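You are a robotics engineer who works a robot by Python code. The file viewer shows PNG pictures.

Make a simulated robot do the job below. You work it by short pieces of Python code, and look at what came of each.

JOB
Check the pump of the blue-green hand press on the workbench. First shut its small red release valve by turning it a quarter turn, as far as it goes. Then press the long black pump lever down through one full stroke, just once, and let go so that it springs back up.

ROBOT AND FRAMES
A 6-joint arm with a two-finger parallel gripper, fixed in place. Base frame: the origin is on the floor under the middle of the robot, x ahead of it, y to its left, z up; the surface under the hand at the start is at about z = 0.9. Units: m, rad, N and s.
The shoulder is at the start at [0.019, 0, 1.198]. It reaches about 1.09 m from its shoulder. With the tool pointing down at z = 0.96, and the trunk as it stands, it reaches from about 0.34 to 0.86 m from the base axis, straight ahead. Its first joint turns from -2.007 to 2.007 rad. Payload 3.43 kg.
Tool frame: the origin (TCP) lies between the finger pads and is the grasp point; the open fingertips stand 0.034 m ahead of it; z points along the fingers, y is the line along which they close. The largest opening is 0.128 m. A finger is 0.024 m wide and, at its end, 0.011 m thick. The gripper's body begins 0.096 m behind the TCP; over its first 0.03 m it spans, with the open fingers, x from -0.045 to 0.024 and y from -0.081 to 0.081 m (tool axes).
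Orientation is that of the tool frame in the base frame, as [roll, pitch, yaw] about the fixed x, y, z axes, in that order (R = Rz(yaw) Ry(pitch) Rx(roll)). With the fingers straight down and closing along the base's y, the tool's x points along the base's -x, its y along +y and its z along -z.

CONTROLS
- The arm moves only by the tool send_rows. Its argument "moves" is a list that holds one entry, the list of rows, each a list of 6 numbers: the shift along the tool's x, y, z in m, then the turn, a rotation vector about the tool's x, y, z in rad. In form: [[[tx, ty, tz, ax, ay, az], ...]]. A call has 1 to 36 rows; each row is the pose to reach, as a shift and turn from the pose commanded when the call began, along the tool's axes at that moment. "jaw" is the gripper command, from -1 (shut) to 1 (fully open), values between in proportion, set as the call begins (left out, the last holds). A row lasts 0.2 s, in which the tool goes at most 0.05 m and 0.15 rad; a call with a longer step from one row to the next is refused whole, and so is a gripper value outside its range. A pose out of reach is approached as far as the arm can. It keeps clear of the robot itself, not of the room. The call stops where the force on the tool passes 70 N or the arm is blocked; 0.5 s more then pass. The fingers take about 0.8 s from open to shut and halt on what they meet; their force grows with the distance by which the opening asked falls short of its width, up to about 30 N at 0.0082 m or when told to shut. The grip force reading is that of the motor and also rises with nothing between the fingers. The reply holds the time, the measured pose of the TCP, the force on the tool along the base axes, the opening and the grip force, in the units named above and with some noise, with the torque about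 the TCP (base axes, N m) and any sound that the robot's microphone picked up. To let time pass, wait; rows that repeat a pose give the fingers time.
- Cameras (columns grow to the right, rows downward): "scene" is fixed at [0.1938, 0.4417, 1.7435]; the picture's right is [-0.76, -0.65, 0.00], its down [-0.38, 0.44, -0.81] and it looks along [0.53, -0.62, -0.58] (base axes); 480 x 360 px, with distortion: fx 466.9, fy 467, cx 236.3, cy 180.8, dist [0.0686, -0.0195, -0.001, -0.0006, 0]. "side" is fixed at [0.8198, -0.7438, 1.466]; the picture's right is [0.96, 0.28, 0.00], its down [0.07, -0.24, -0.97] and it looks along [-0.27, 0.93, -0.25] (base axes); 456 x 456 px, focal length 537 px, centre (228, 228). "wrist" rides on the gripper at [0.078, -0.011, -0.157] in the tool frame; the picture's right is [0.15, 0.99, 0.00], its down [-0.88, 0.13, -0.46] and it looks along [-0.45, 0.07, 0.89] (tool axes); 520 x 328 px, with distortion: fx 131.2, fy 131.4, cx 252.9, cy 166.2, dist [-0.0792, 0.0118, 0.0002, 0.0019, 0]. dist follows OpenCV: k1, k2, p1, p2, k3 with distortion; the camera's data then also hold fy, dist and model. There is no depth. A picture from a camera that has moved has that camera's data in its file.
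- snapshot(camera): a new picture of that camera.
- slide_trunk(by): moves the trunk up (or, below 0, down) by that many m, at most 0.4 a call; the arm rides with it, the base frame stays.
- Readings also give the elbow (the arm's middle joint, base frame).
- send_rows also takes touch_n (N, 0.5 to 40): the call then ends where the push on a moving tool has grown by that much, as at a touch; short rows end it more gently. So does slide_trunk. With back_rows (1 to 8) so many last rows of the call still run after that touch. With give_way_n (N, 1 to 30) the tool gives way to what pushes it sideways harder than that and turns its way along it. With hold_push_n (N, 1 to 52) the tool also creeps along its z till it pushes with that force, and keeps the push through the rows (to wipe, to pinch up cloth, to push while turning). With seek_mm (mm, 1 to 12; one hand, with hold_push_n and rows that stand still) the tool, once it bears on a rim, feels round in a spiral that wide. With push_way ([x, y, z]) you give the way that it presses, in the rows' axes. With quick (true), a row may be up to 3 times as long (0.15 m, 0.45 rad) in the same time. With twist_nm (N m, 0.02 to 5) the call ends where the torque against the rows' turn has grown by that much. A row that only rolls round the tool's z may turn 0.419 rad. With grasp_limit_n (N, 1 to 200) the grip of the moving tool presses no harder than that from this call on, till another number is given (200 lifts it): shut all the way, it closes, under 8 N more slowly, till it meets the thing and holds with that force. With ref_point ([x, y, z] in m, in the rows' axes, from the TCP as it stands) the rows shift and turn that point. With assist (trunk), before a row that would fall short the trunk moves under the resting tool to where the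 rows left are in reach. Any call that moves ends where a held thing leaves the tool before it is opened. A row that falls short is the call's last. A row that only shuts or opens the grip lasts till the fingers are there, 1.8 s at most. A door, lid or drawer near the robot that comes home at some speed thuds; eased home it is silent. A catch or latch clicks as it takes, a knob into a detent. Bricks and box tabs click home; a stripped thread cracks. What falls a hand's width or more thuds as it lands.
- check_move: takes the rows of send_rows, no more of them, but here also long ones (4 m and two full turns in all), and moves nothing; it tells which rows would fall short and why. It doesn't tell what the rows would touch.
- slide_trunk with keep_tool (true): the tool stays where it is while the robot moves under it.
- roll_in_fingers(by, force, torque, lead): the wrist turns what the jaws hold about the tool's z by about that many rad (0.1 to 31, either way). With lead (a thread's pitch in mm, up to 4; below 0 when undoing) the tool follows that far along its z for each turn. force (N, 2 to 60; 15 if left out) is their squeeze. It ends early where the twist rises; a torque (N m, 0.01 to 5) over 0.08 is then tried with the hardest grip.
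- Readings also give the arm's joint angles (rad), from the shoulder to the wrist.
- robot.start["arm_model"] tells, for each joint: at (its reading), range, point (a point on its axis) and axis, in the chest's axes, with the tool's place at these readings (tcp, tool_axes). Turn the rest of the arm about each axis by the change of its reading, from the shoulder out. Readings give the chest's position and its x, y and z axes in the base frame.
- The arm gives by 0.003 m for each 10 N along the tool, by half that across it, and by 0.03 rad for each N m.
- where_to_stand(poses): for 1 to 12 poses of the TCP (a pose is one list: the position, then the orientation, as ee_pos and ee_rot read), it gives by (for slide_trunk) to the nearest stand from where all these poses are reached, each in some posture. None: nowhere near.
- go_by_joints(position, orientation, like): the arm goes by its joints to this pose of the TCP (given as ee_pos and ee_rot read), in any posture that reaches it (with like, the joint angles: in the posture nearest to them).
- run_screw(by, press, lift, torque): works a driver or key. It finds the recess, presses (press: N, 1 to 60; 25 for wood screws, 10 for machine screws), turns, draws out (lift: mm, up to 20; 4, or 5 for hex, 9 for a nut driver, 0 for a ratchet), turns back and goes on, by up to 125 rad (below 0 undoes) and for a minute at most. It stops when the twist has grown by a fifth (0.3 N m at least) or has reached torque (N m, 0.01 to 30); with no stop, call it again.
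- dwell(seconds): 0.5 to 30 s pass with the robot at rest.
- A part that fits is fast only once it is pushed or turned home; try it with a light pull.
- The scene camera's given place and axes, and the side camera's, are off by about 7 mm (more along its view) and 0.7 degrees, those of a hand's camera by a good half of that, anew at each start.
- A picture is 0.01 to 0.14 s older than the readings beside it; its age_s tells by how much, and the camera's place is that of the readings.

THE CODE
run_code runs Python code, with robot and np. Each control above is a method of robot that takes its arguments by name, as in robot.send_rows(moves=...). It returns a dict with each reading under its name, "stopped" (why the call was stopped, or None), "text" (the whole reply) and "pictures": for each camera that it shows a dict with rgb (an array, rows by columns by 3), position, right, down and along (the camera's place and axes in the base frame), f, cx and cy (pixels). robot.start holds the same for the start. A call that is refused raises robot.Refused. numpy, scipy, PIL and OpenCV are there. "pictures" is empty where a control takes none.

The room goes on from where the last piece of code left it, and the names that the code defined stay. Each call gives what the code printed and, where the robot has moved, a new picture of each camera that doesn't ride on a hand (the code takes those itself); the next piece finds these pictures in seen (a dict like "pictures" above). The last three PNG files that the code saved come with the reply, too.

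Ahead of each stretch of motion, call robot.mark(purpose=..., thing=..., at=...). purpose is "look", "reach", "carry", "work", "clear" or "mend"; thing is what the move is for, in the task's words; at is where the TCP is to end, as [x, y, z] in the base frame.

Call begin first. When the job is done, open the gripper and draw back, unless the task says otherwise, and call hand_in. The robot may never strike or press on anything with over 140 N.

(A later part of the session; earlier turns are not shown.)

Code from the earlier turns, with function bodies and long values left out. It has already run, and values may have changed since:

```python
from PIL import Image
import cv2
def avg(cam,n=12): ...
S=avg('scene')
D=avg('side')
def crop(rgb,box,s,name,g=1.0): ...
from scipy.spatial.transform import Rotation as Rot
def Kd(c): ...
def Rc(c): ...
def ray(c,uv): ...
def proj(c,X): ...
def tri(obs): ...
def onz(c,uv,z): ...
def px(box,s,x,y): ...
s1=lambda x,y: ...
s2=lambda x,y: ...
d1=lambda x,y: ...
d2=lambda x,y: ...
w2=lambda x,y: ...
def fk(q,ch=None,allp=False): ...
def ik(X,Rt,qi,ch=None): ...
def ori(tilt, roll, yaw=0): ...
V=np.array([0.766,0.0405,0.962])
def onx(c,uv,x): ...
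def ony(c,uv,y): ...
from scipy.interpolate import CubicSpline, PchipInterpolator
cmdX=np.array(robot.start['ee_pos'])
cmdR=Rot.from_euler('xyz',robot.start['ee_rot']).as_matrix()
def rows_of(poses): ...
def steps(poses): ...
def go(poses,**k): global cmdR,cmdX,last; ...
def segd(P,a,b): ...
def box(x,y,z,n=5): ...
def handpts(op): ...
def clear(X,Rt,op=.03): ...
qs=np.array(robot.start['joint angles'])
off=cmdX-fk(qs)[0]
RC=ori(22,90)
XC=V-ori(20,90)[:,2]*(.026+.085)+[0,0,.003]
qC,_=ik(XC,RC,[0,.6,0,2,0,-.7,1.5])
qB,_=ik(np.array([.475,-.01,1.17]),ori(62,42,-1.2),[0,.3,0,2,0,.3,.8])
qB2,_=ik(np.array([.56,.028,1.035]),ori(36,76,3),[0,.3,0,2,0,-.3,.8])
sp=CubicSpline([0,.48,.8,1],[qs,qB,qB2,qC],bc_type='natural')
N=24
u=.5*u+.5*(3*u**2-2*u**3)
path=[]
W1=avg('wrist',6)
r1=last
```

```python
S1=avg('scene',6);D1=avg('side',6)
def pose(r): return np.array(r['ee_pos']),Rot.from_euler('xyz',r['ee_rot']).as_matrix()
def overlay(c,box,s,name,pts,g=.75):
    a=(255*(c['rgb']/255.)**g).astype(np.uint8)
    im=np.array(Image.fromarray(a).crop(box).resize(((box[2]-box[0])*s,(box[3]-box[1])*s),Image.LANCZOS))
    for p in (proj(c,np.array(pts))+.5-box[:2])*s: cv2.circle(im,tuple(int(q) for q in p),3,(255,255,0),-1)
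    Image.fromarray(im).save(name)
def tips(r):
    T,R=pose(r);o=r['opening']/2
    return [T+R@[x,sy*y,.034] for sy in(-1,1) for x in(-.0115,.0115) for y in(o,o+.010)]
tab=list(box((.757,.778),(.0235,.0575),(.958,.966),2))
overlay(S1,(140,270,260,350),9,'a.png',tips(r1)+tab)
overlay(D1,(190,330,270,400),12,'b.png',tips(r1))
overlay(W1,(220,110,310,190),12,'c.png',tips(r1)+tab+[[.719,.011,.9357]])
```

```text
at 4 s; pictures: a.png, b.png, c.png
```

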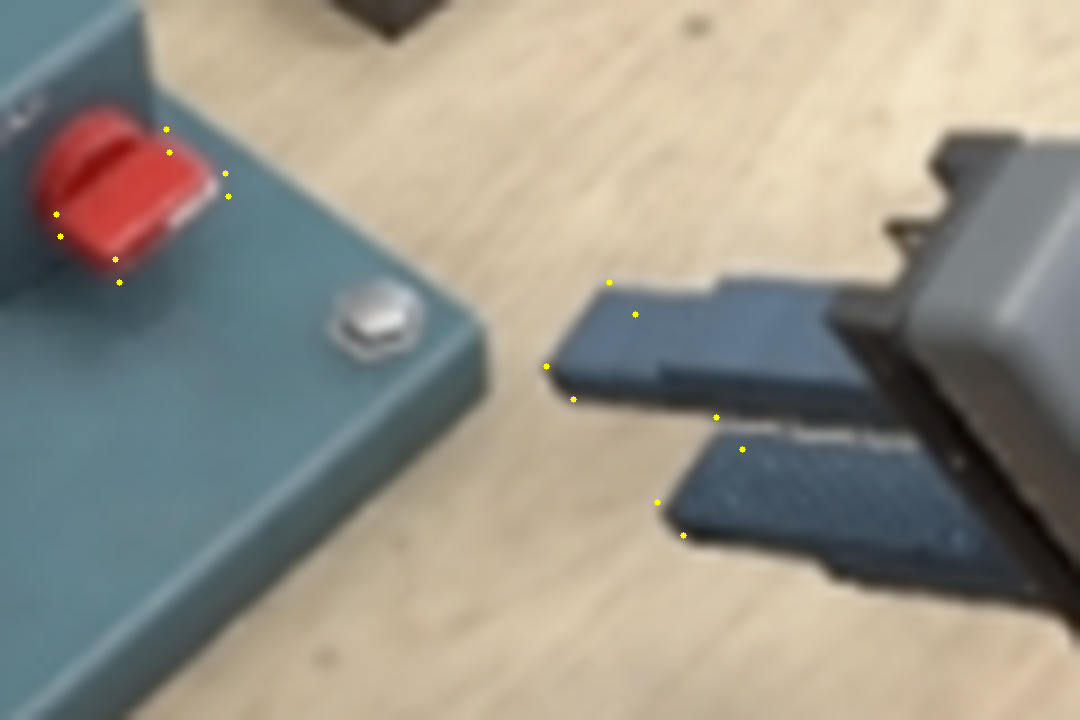

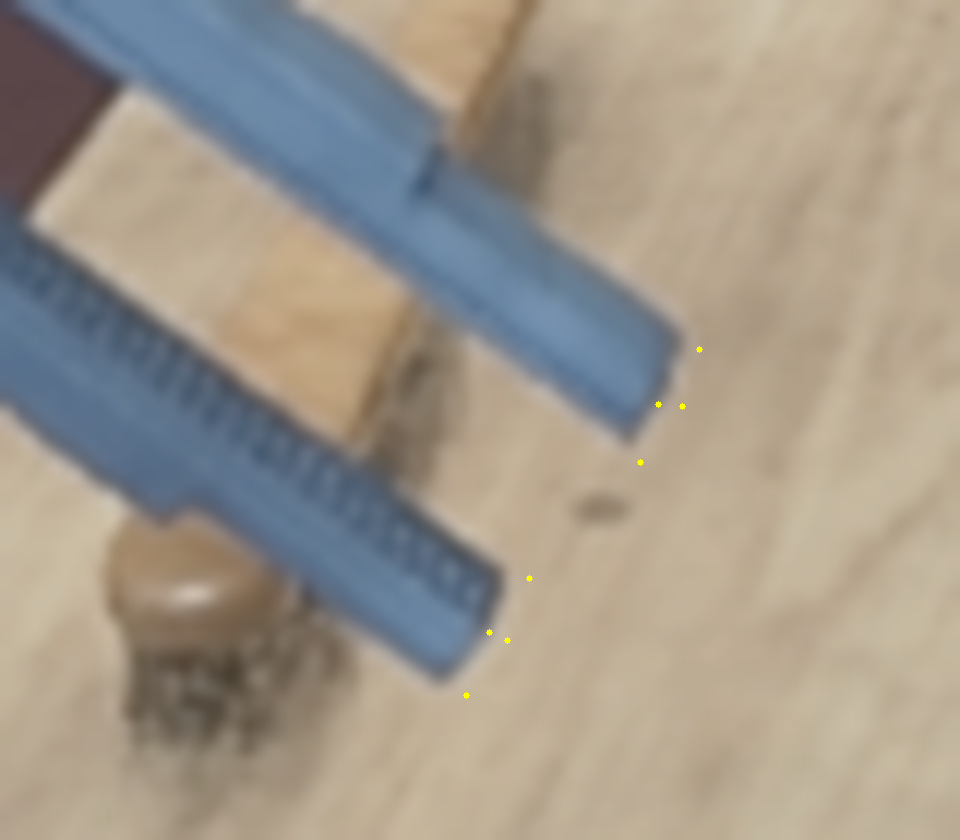

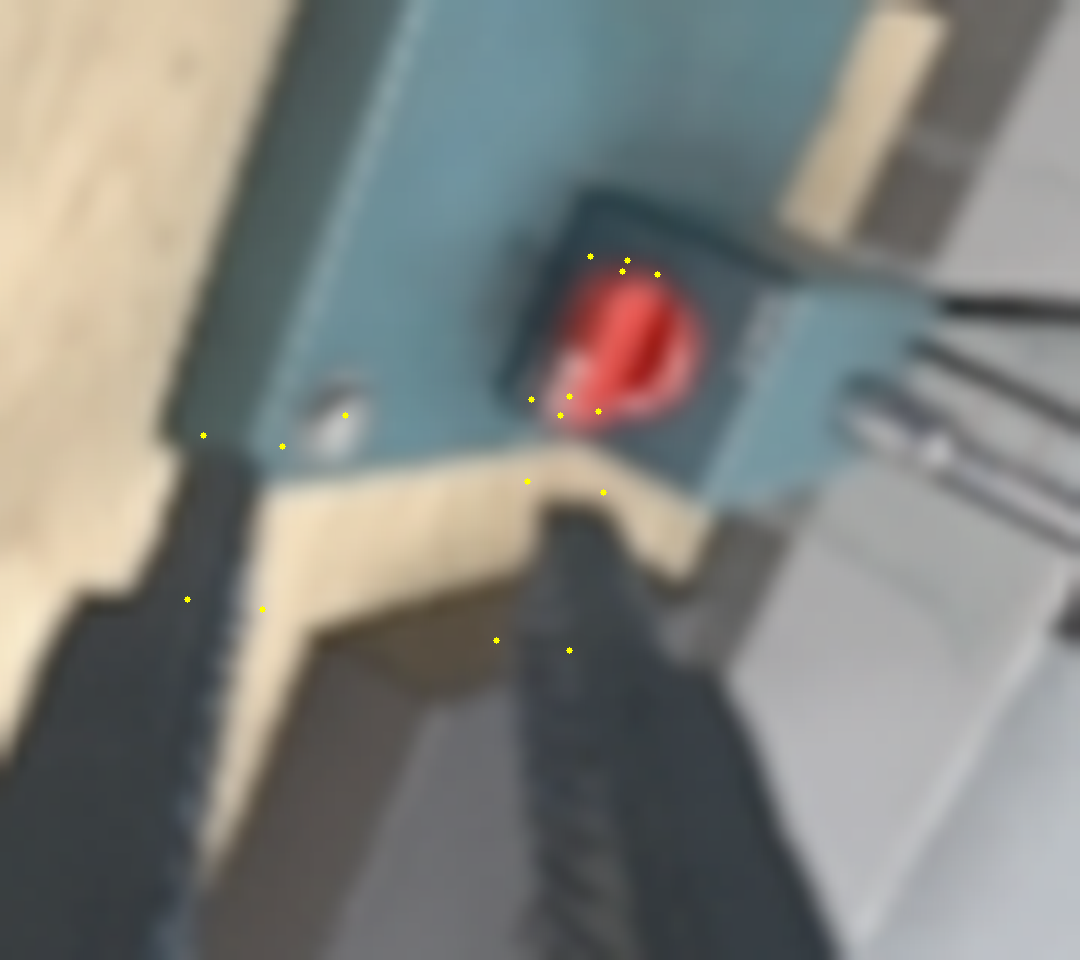

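```python
def corr(c,d): c=dict(c); c['cx']+=d[0]; c['cy']+=d[1]; return c
cS=(0,.5);cD=(-1.7,-1.1);cW=(-.3,1.1)
Sc=corr(S,cS);Dc=corr(D,cD);W1c=corr(W1,cW)
w3=lambda x,y:px((220,110),12,x,y)
print(tri([(Sc,s2(868,618)),(Dc,d2(225,565)),(W1c,w3(342,425))]))
print(tri([(Sc,s2(618,415)),(Dc,d2(515,385))]),tri([(Sc,s2(452,530)),(Dc,d2(538,255))]))
print('pointer mid',tri([(Sc,s2(580,460)),(Dc,d2(510,378)),(W1c,w3(563,388))]))
print('lever end',tri([(Sc,s1(878,450)),(Dc,d1(68,107)),(W1c,px((0,0),2,750,446))]))
V=np.array([0.768,0.041,0.961]); RG=ori(20,90)
XP=V-RG[:,2]*(.026+.032)
def blend(X1,R1,n,mid=None,ease=.5):
    X0,R0=cmdX,cmdR; rv=Rot.from_matrix(R0.T@R1).as_rotvec(); out=[]
    for t in np.linspace(0,1,n+1)[1:]:
        t=(1-ease)*t+ease*(3*t*t-2*t**3)
        X=X0+(X1-X0)*t if mid is None else (1-t)**2*X0+2*t*(1-t)*np.array(mid)+t*t*X1
        out.append((X,R0@Rot.from_rotvec(rv*t).as_matrix()))
    return out
p=blend(XP,RG,8)
rv=Rot.from_matrix(cmdR.T@RG).as_rotvec()
p=[(X,cmdR@Rot.from_rotvec(rv*(1-(1-(i+1)/8)**2)).as_matrix()) for i,(X,_) in enumerate(p)]
for X,Rt in p: print(X,clear(X,Rt))
print(steps(p))
```

```text
(array([0.7213, 0.0104, 0.9344]), [array([-0. ,  0.3]), array([ 0.2, -0.1]), array([0. , 0.2])])
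(array([0.7603, 0.0231, 0.9634]), [array([0.1, 0.1]), array([ 0.2, -0.1])]) (array([0.7607, 0.0552, 0.9652]), [array([0.3, 0.2]), array([ 0.5, -0.2])])
pointer mid (array([0.7598, 0.031 , 0.9609]), [array([ 0.3, -0. ]), array([ 0.8, -0.9]), array([-0.5, -0.1])])
lever end (array([0.6056, 0.0404, 1.1788]), [array([0.7, 0.1]), array([-0.3, -2.6]), array([-4. , -2.5])])
[0.5895 0.0313 1.0233] [0.0546 0.1061 0.0783]
[0.6056 0.0326 1.0178] [0.051  0.103  0.0737]
[0.6249 0.0341 1.0112] [0.0485 0.1005 0.068 ]
[0.6458 0.0357 1.004 ] [0.0492 0.098  0.0617]
[0.6667 0.0373 0.9969] [0.0503 0.0974 0.0552]
[0.686  0.0388 0.9903] [0.0528 0.0984 0.0484]
[0.7021 0.0401 0.9847] [0.0547 0.0999 0.0418]
[0.7135 0.041  0.9808] [0.0556 0.101  0.0376]
(np.float64(0.02214059061984067), 0.07238823336363014)
at 4 s; pictures: none, as the robot has not moved
```

```python
V=np.array([0.768,0.0395,0.961]); XP=V-RG[:,2]*(.026+.030)
p=blend(XP,RG,8)
p=[(X,cmdR@Rot.from_rotvec(rv*(1-(1-(i+1)/8)**2)).as_matrix()) for i,(X,_) in enumerate(p)]
r2=go(p); print(XP)
W2=avg('wrist',12);S2=avg('scene',6);D2=avg('side',6)
tab=list(box((.760,.781),(.0225,.0565),(.957,.965),2))
overlay(corr(S2,cS),(130,250,290,360),7,'a.png',tips(r2)+tab)
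overlay(corr(D2,cD),(220,330,370,456),8,'b.png',tips(r2)+tab)
overlay(corr(W2,cW),(220,110,300,190),12,'c.png',tips(r2)+tab)
```

```text
time_s: 6.4
ee_pos: [0.7171, 0.0406, 0.9801]
ee_rot: [1.921, 0.0, 1.574]
contact_force: [-0.2, -0.1, -0.2]
ft_torque: [0.0, -0.02, -0.02]
opening: 0.0318
grasp_force: 0.0
joint angles: [-0.086, 0.785, 0.0, 2.121, 0.093, -0.986, 1.548]
elbow: [0.3446, 0.0264, 1.462]
joints allow a turn about the tool's z of: [1.396, -4.538]
trunk travel left (down, up): [-0.713, 0.077]
chest position: [0.0196, -0.0007, 1.1979]
chest axes: [[1.0, 0.0, 0.0001], [0.0, 1.0, 0.0], [-0.0001, 0.0, 1.0]]
[0.7154 0.0395 0.9802]
at 6 s; pictures: scene, side, a.png, b.png, c.png
```

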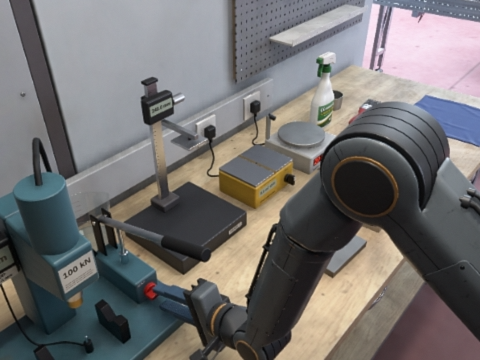

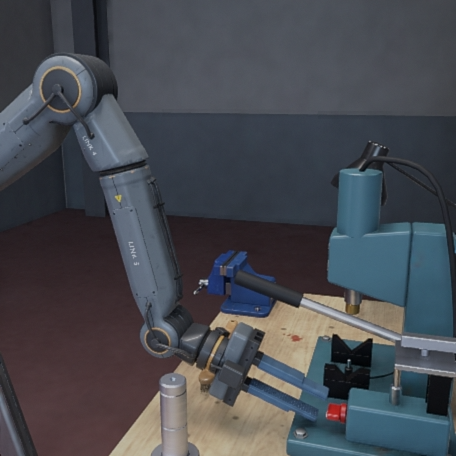

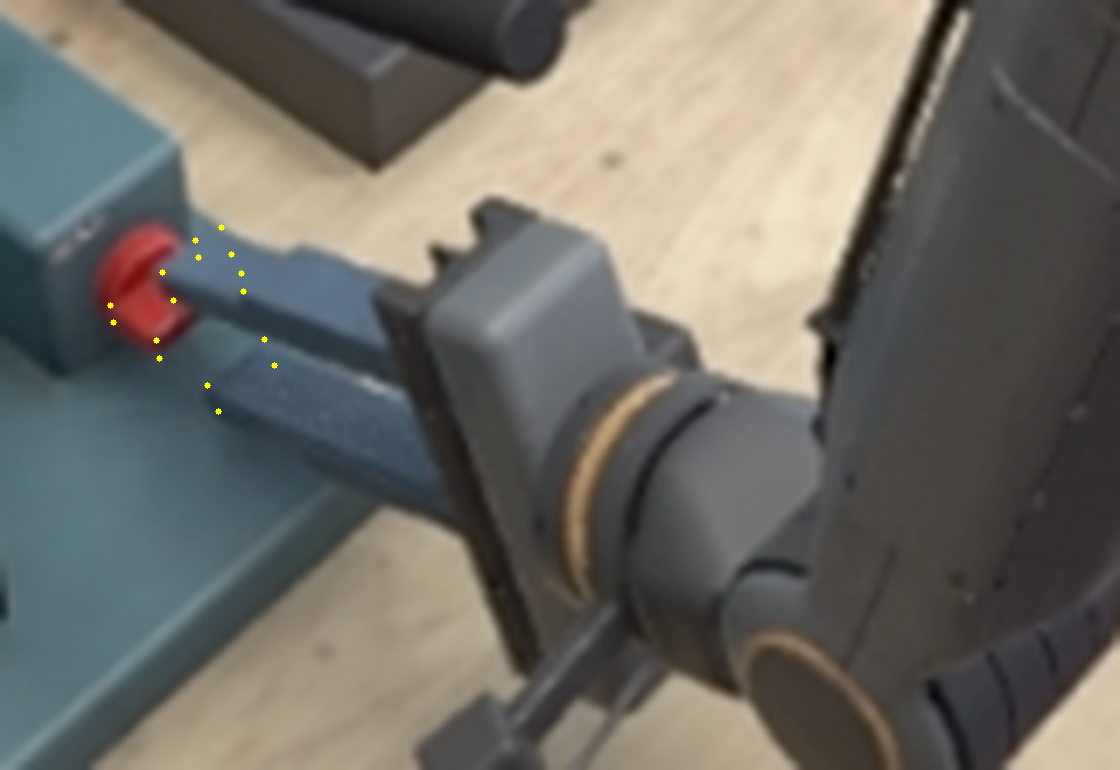

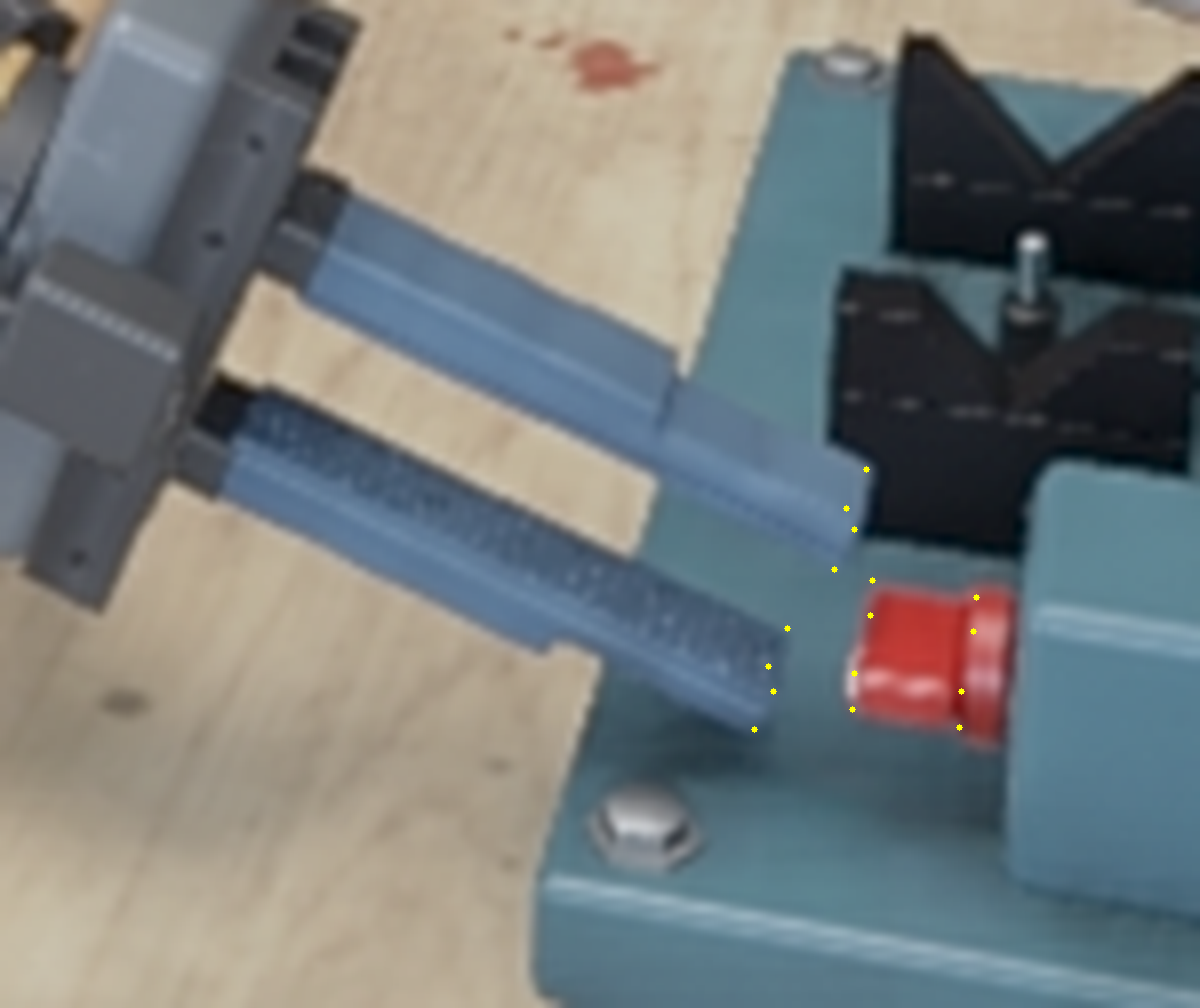

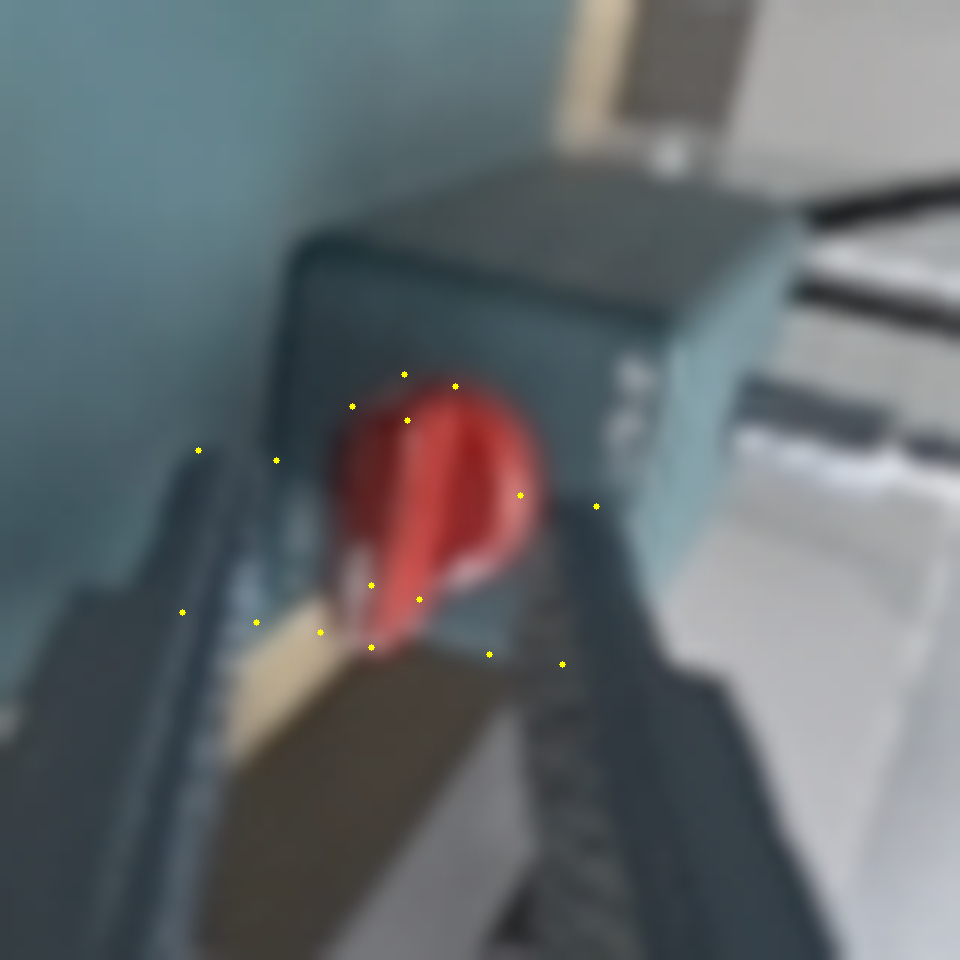

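```python
W2=avg('wrist',30)
def rect(c,name,x=.7935,gain=2.0):
    ys=np.linspace(.08,0,800);zs=np.linspace(1.0,.92,800);Y,Z=np.meshgrid(ys,zs)
    uv=proj(c,np.c_[np.full(Y.size,x),Y.ravel(),Z.ravel()]).reshape(800,800,2).astype(np.float32)
    Image.fromarray(np.clip((cv2.remap(c['rgb'],uv[...,0],uv[...,1],cv2.INTER_LANCZOS4)-30.)*gain,0,255).astype(np.uint8)).save(name)
rect(corr(W2,cW),'a.png')
Image.fromarray(np.clip((np.rot90(W2['rgb'][122:172,236:284])-30.)*2,0,255).astype(np.uint8)).resize((1000,960),Image.NEAREST).save('b.png')
crop(W2['rgb'],(0,0,520,328),2,'c.png')
```

```text
at 6 s; pictures: a.png, b.png, c.png
```

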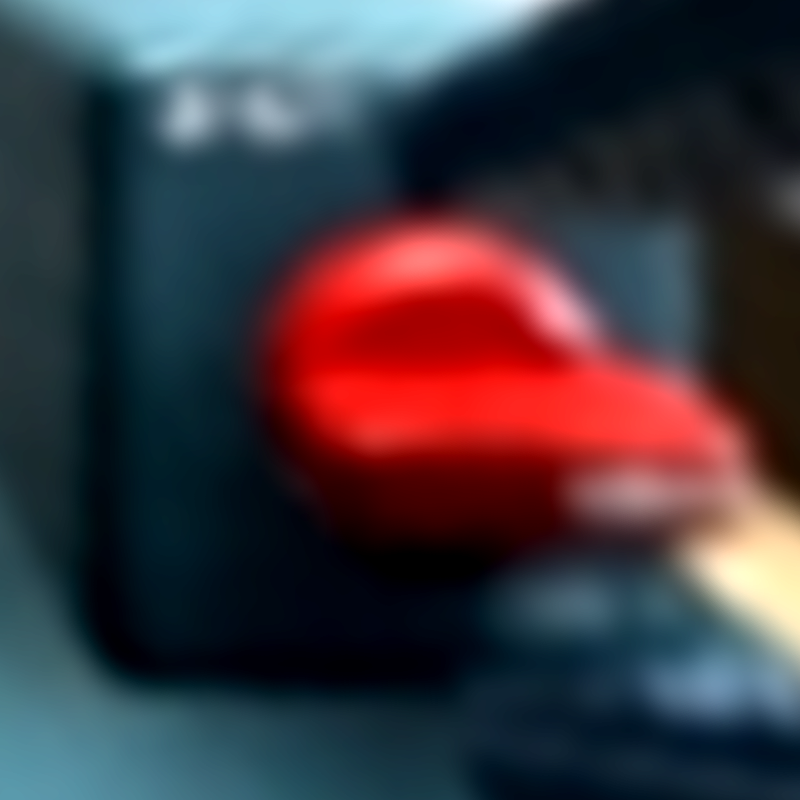

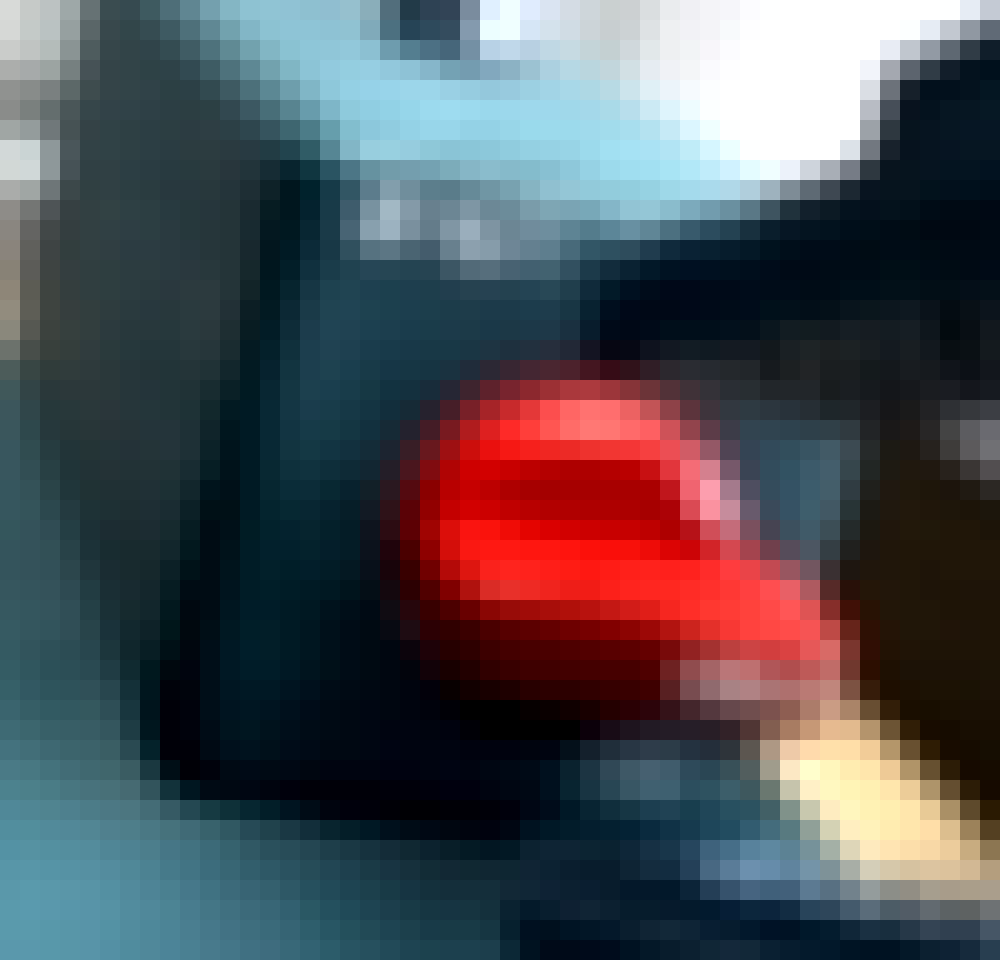

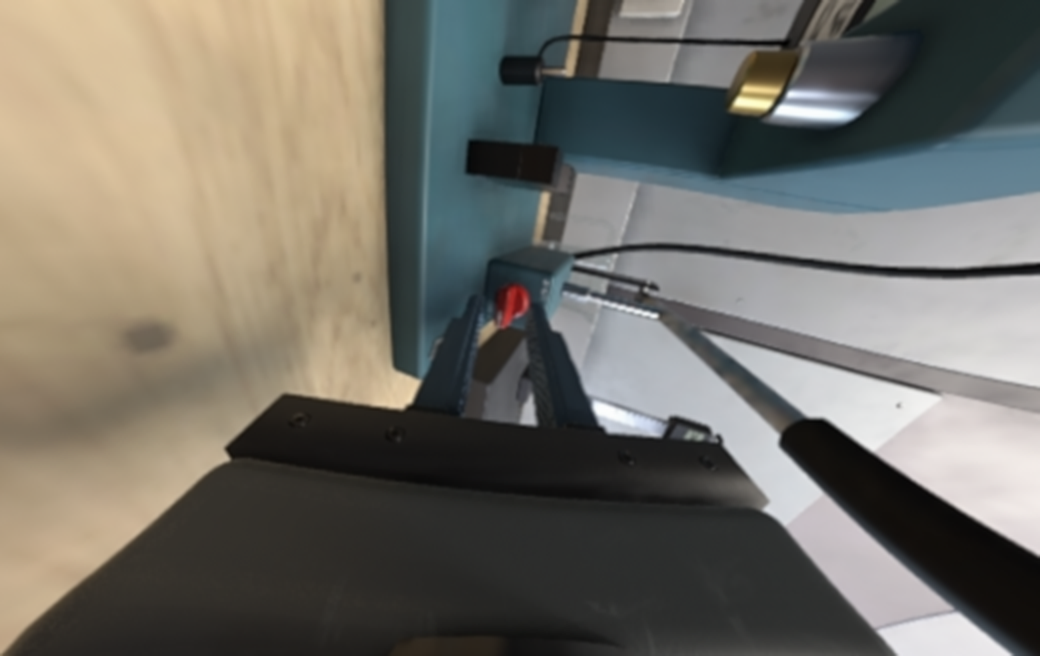

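```python
Vc=np.array([0.7655,0.0386,0.9612]); XG=Vc-RG[:,2]*.029
robot.mark(purpose='reach',thing='small red release valve',at=[float(a) for a in XG])
go(blend(XG,RG,4))
r3=go([(XG,RG)],jaw=-1,grasp_limit_n=20)
def views(r,extra=[]):
    w=avg('wrist',6);s=avg('scene',4);d=avg('side',4)
    overlay(corr(s,cS),(125,260,205,330),12,'a.png',tips(r)+extra)
    overlay(corr(d,cD),(280,370,370,450),11,'b.png',tips(r)+extra)
    overlay(corr(w,cW),(220,110,300,190),11,'c.png',tips(r)+extra)
    return w,s,d
_=views(r3)
```

```text
time_s: 7.7
ee_pos: [0.7396, 0.0392, 0.973]
ee_rot: [1.921, 0.0, 1.574]
contact_force: [-0.3, 0.0, -0.2]
ft_torque: [0.01, -0.02, -0.01]
opening: 0.0318
grasp_force: 0.0
joint angles: [-0.082, 0.826, 0.0, 2.053, 0.089, -0.956, 1.546]
elbow: [0.3569, 0.0263, 1.454]
joints allow a turn about the tool's z of: [1.396, -4.538]
trunk travel left (down, up): [-0.713, 0.077]
chest position: [0.0198, -0.0007, 1.1979]
chest axes: [[1.0, 0.0, 0.0], [0.0, 1.0, 0.0], [0.0, 0.0, 1.0]]
time_s: 9.3
ee_pos: [0.7396, 0.0419, 0.9708]
ee_rot: [1.914, 0.0, 1.576]
contact_force: [0.1, -0.7, 1.5]
mean force: [-0.28, -0.06, -0.14]
ft_torque: [-0.04, -0.18, -0.04]
opening: 0.0145
grasp_force: 17.5
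joint angles: [-0.082, 0.829, 0.0, 2.051, 0.089, -0.967, 1.548]
elbow: [0.3546, 0.0266, 1.4501]
joints allow a turn about the tool's z of: [1.396, -4.538]
trunk travel left (down, up): [-0.713, 0.077]
chest position: [0.0198, -0.0007, 1.1979]
chest axes: [[1.0, 0.0, 0.0], [0.0, 1.0, 0.0], [0.0, 0.0, 1.0]]
at 9 s; pictures: scene, side, a.png, b.png, c.png
```

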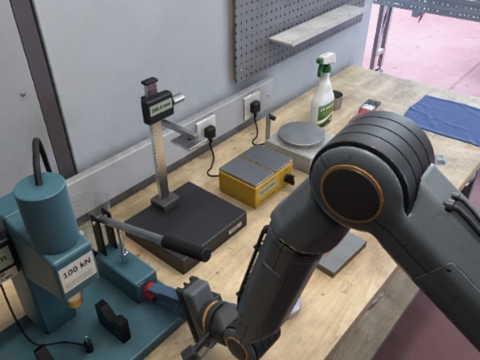

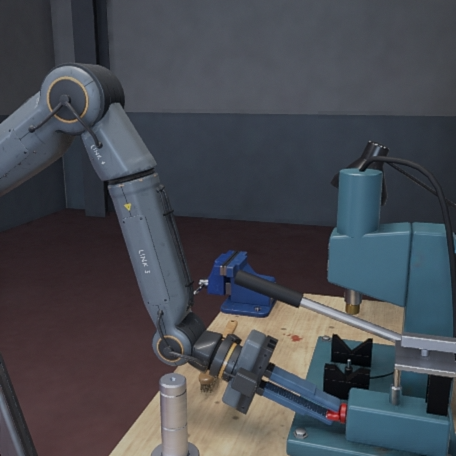

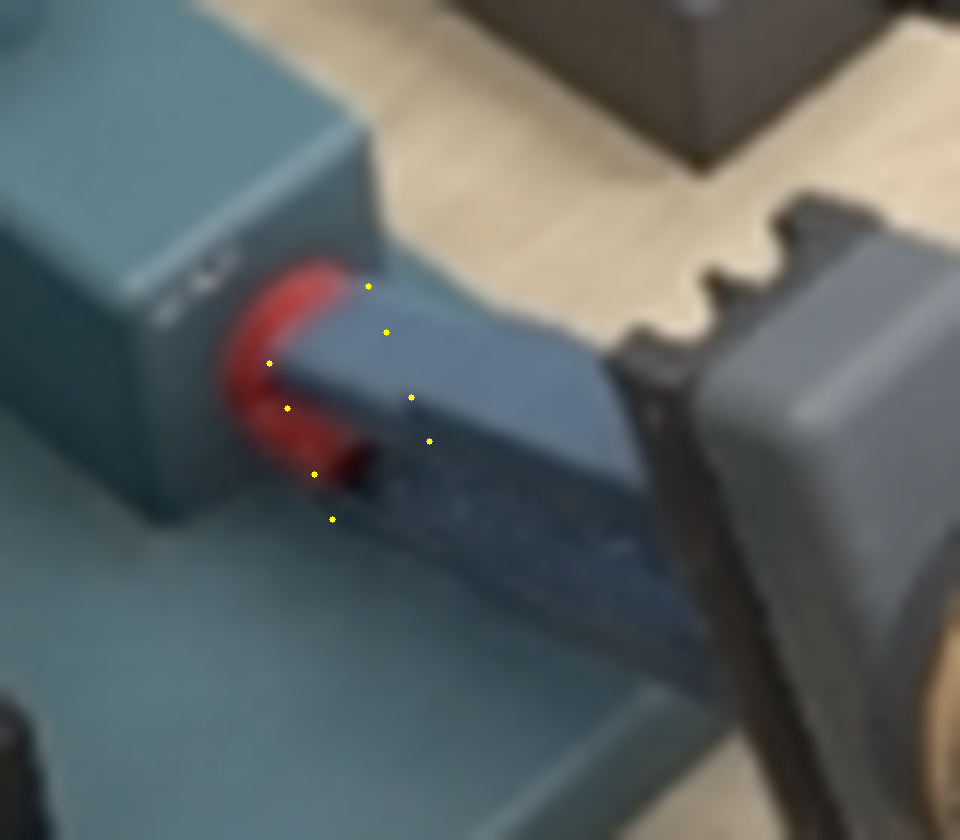

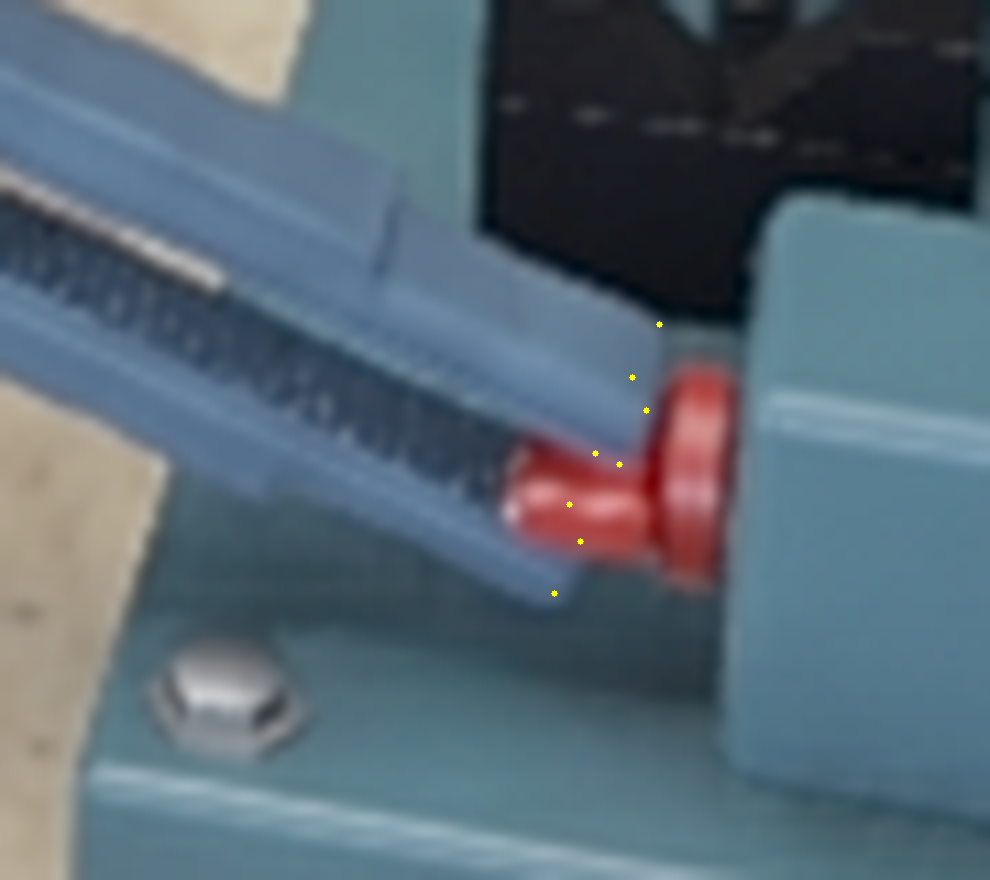

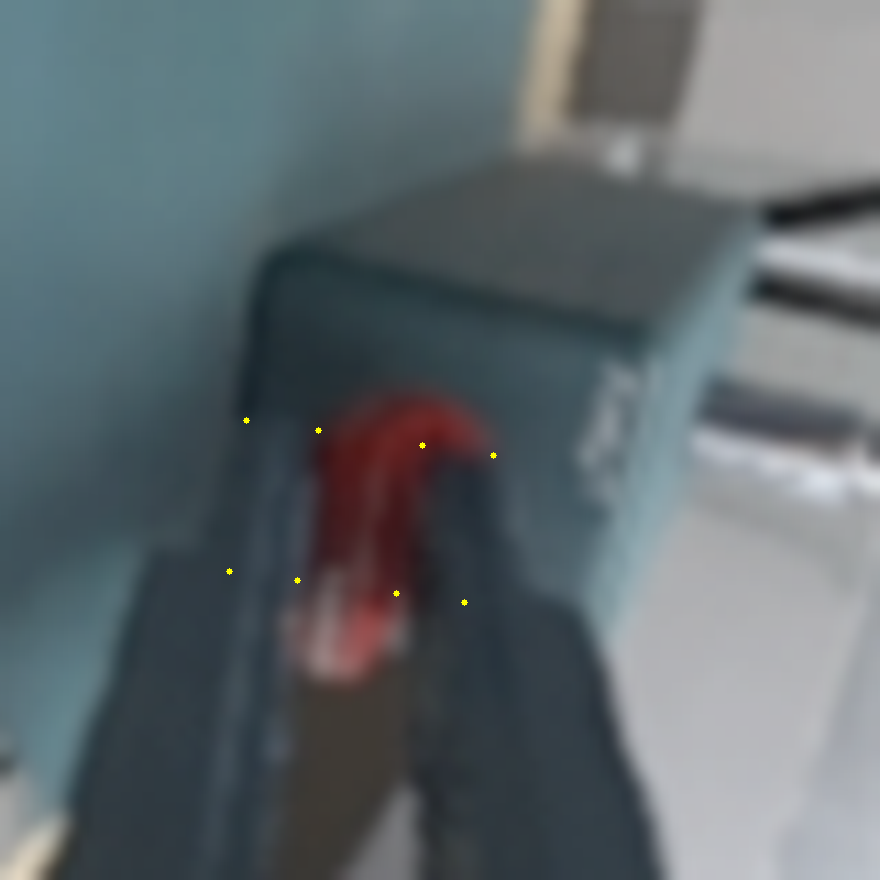

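```python
robot.mark(purpose='work',thing='small red release valve',at=[float(a) for a in XG])
ang=np.cumsum([.03,.04,.05,.07,.1,.12,.13,.13,.13,.13,.13,.12,.11,.09,.07,.05,.04,.03])
print(ang[-1])
r4=go([(XG,RG@Rot.from_euler('z',-a).as_matrix()) for a in ang],twist_nm=0.35)
_=views(r4)
```

```text
1.5700000000000005
time_s: 15.6
ee_pos: [0.7366, 0.0404, 0.9714]
ee_rot: [3.124, 1.221, 3.122]
contact_force: [-8.4, -1.5, -0.2]
ft_torque: [0.16, -0.01, -0.03]
opening: 0.0101
grasp_force: 16.8
joint angles: [-0.084, 0.826, 0.0, 2.058, 0.096, -0.963, -0.019]
elbow: [0.3561, 0.0284, 1.4547]
joints allow a turn about the tool's z of: [2.967, -2.967]
trunk travel left (down, up): [-0.713, 0.077]
chest position: [0.0195, -0.0007, 1.1979]
chest axes: [[1.0, 0.0001, 0.0003], [-0.0001, 1.0, 0.0], [-0.0003, 0.0, 1.0]]
heard: click
at 16 s; pictures: scene, side, a.png, b.png, c.png
```

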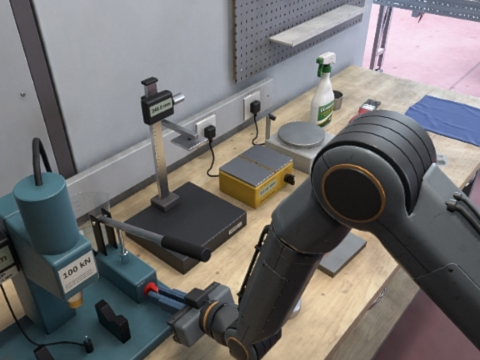

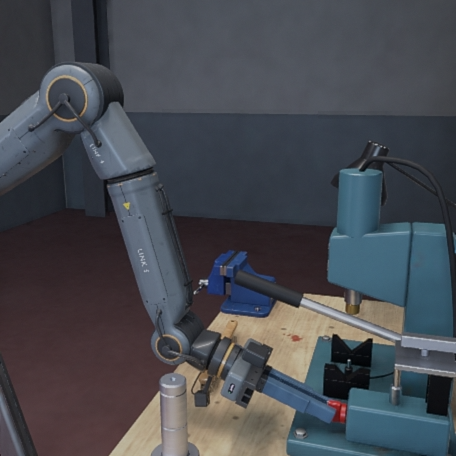

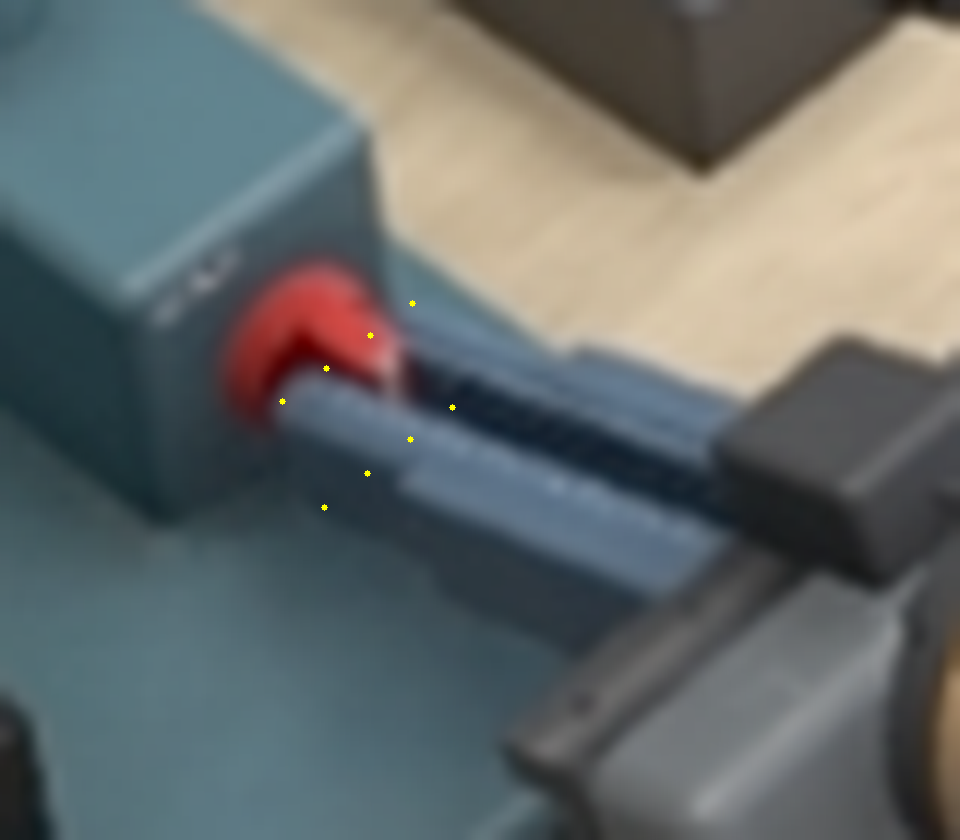

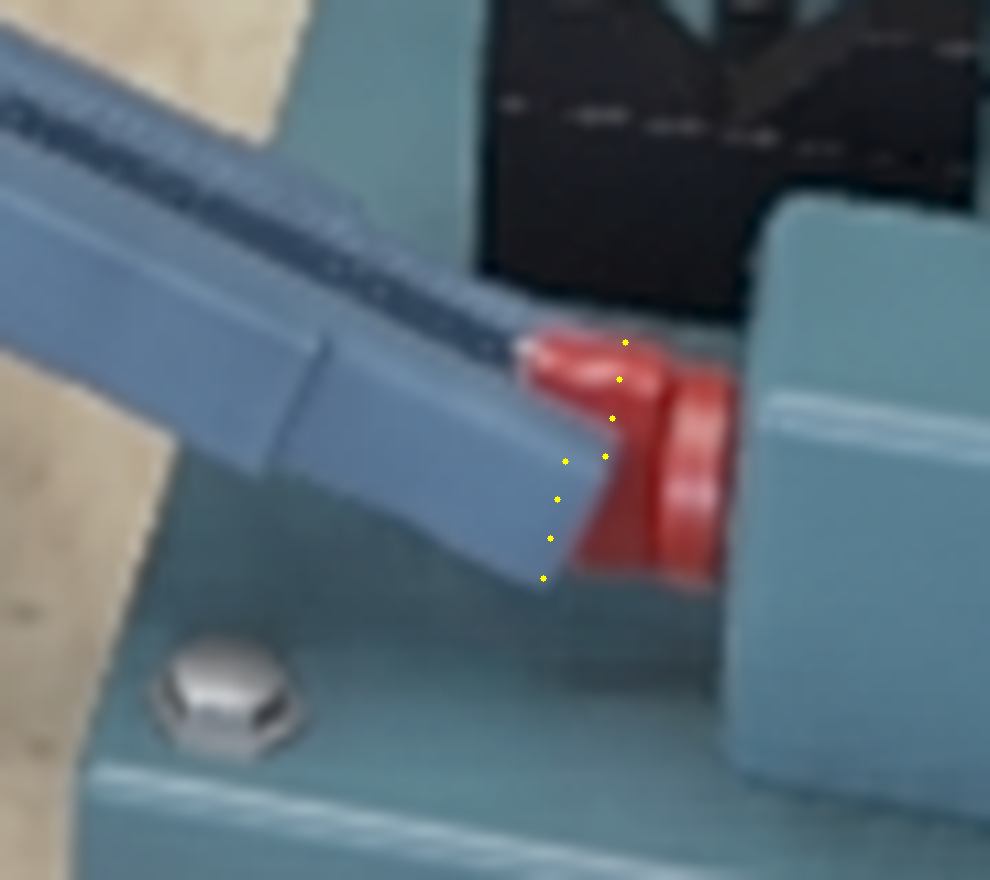

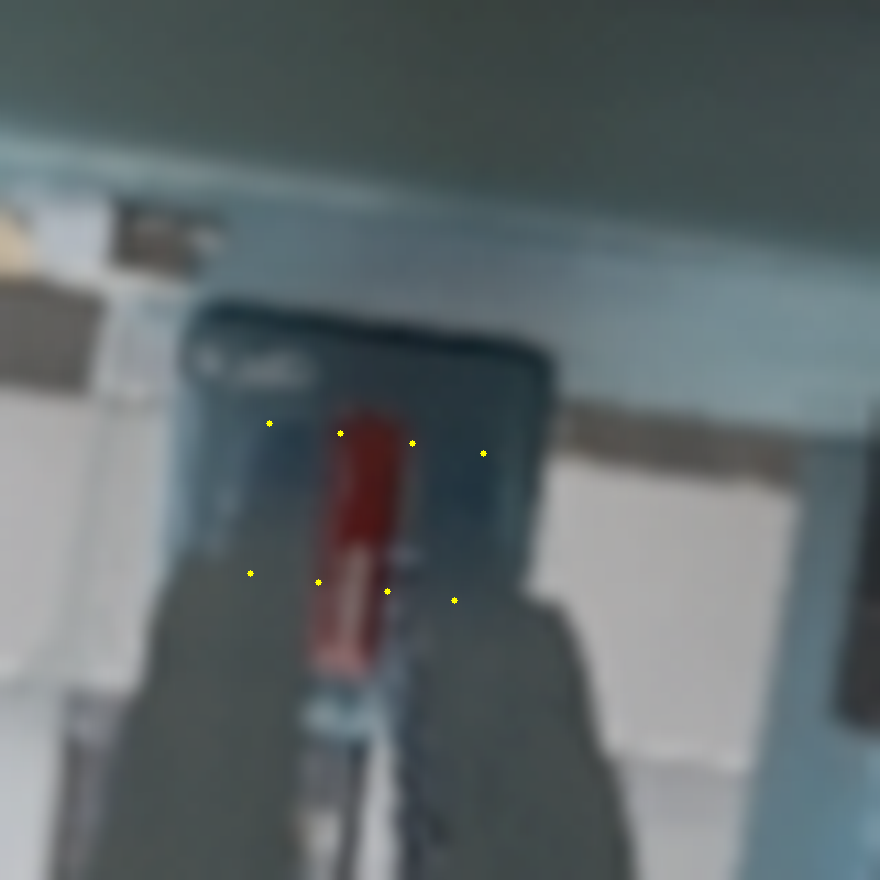

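```python
r5=go([(XG,RG@Rot.from_euler('z',-1.57-a).as_matrix()) for a in (.02,.04,.06,.08,.10)],twist_nm=0.12)
print(r5['stopped'],Rot.from_matrix(RG.T@pose(r5)[1]).as_rotvec())
w5,s5,d5=views(r5)
crop(np.rot90(w5['rgb'],2),(0,0,520,328),2,'d.png')
```

```text
time_s: 16.4
ee_pos: [0.7367, 0.0403, 0.9715]
ee_rot: [3.138, 1.22, 3.139]
contact_force: [0.3, 0.0, 0.0]
ft_torque: [0.12, 0.14, -0.01]
opening: 0.0102
grasp_force: 16.3
joint angles: [-0.082, 0.824, 0.0, 2.059, 0.094, -0.962, -0.024]
elbow: [0.3536, 0.0279, 1.4528]
joints allow a turn about the tool's z of: [2.967, -2.967]
trunk travel left (down, up): [-0.713, 0.077]
chest position: [0.0199, -0.0007, 1.1979]
chest axes: [[1.0, 0.0001, 0.0], [-0.0001, 1.0, 0.0], [0.0, 0.0, 1.0]]
stopped in row 3: the torque grew by the amount asked; the commanded pose is now the measured one
stopped in row 3: the torque grew by the amount asked; the commanded pose is now the measured one [ 0.0004  0.0023 -1.5699]
at 16 s; pictures: scene, side, b.png, c.png, d.png
```

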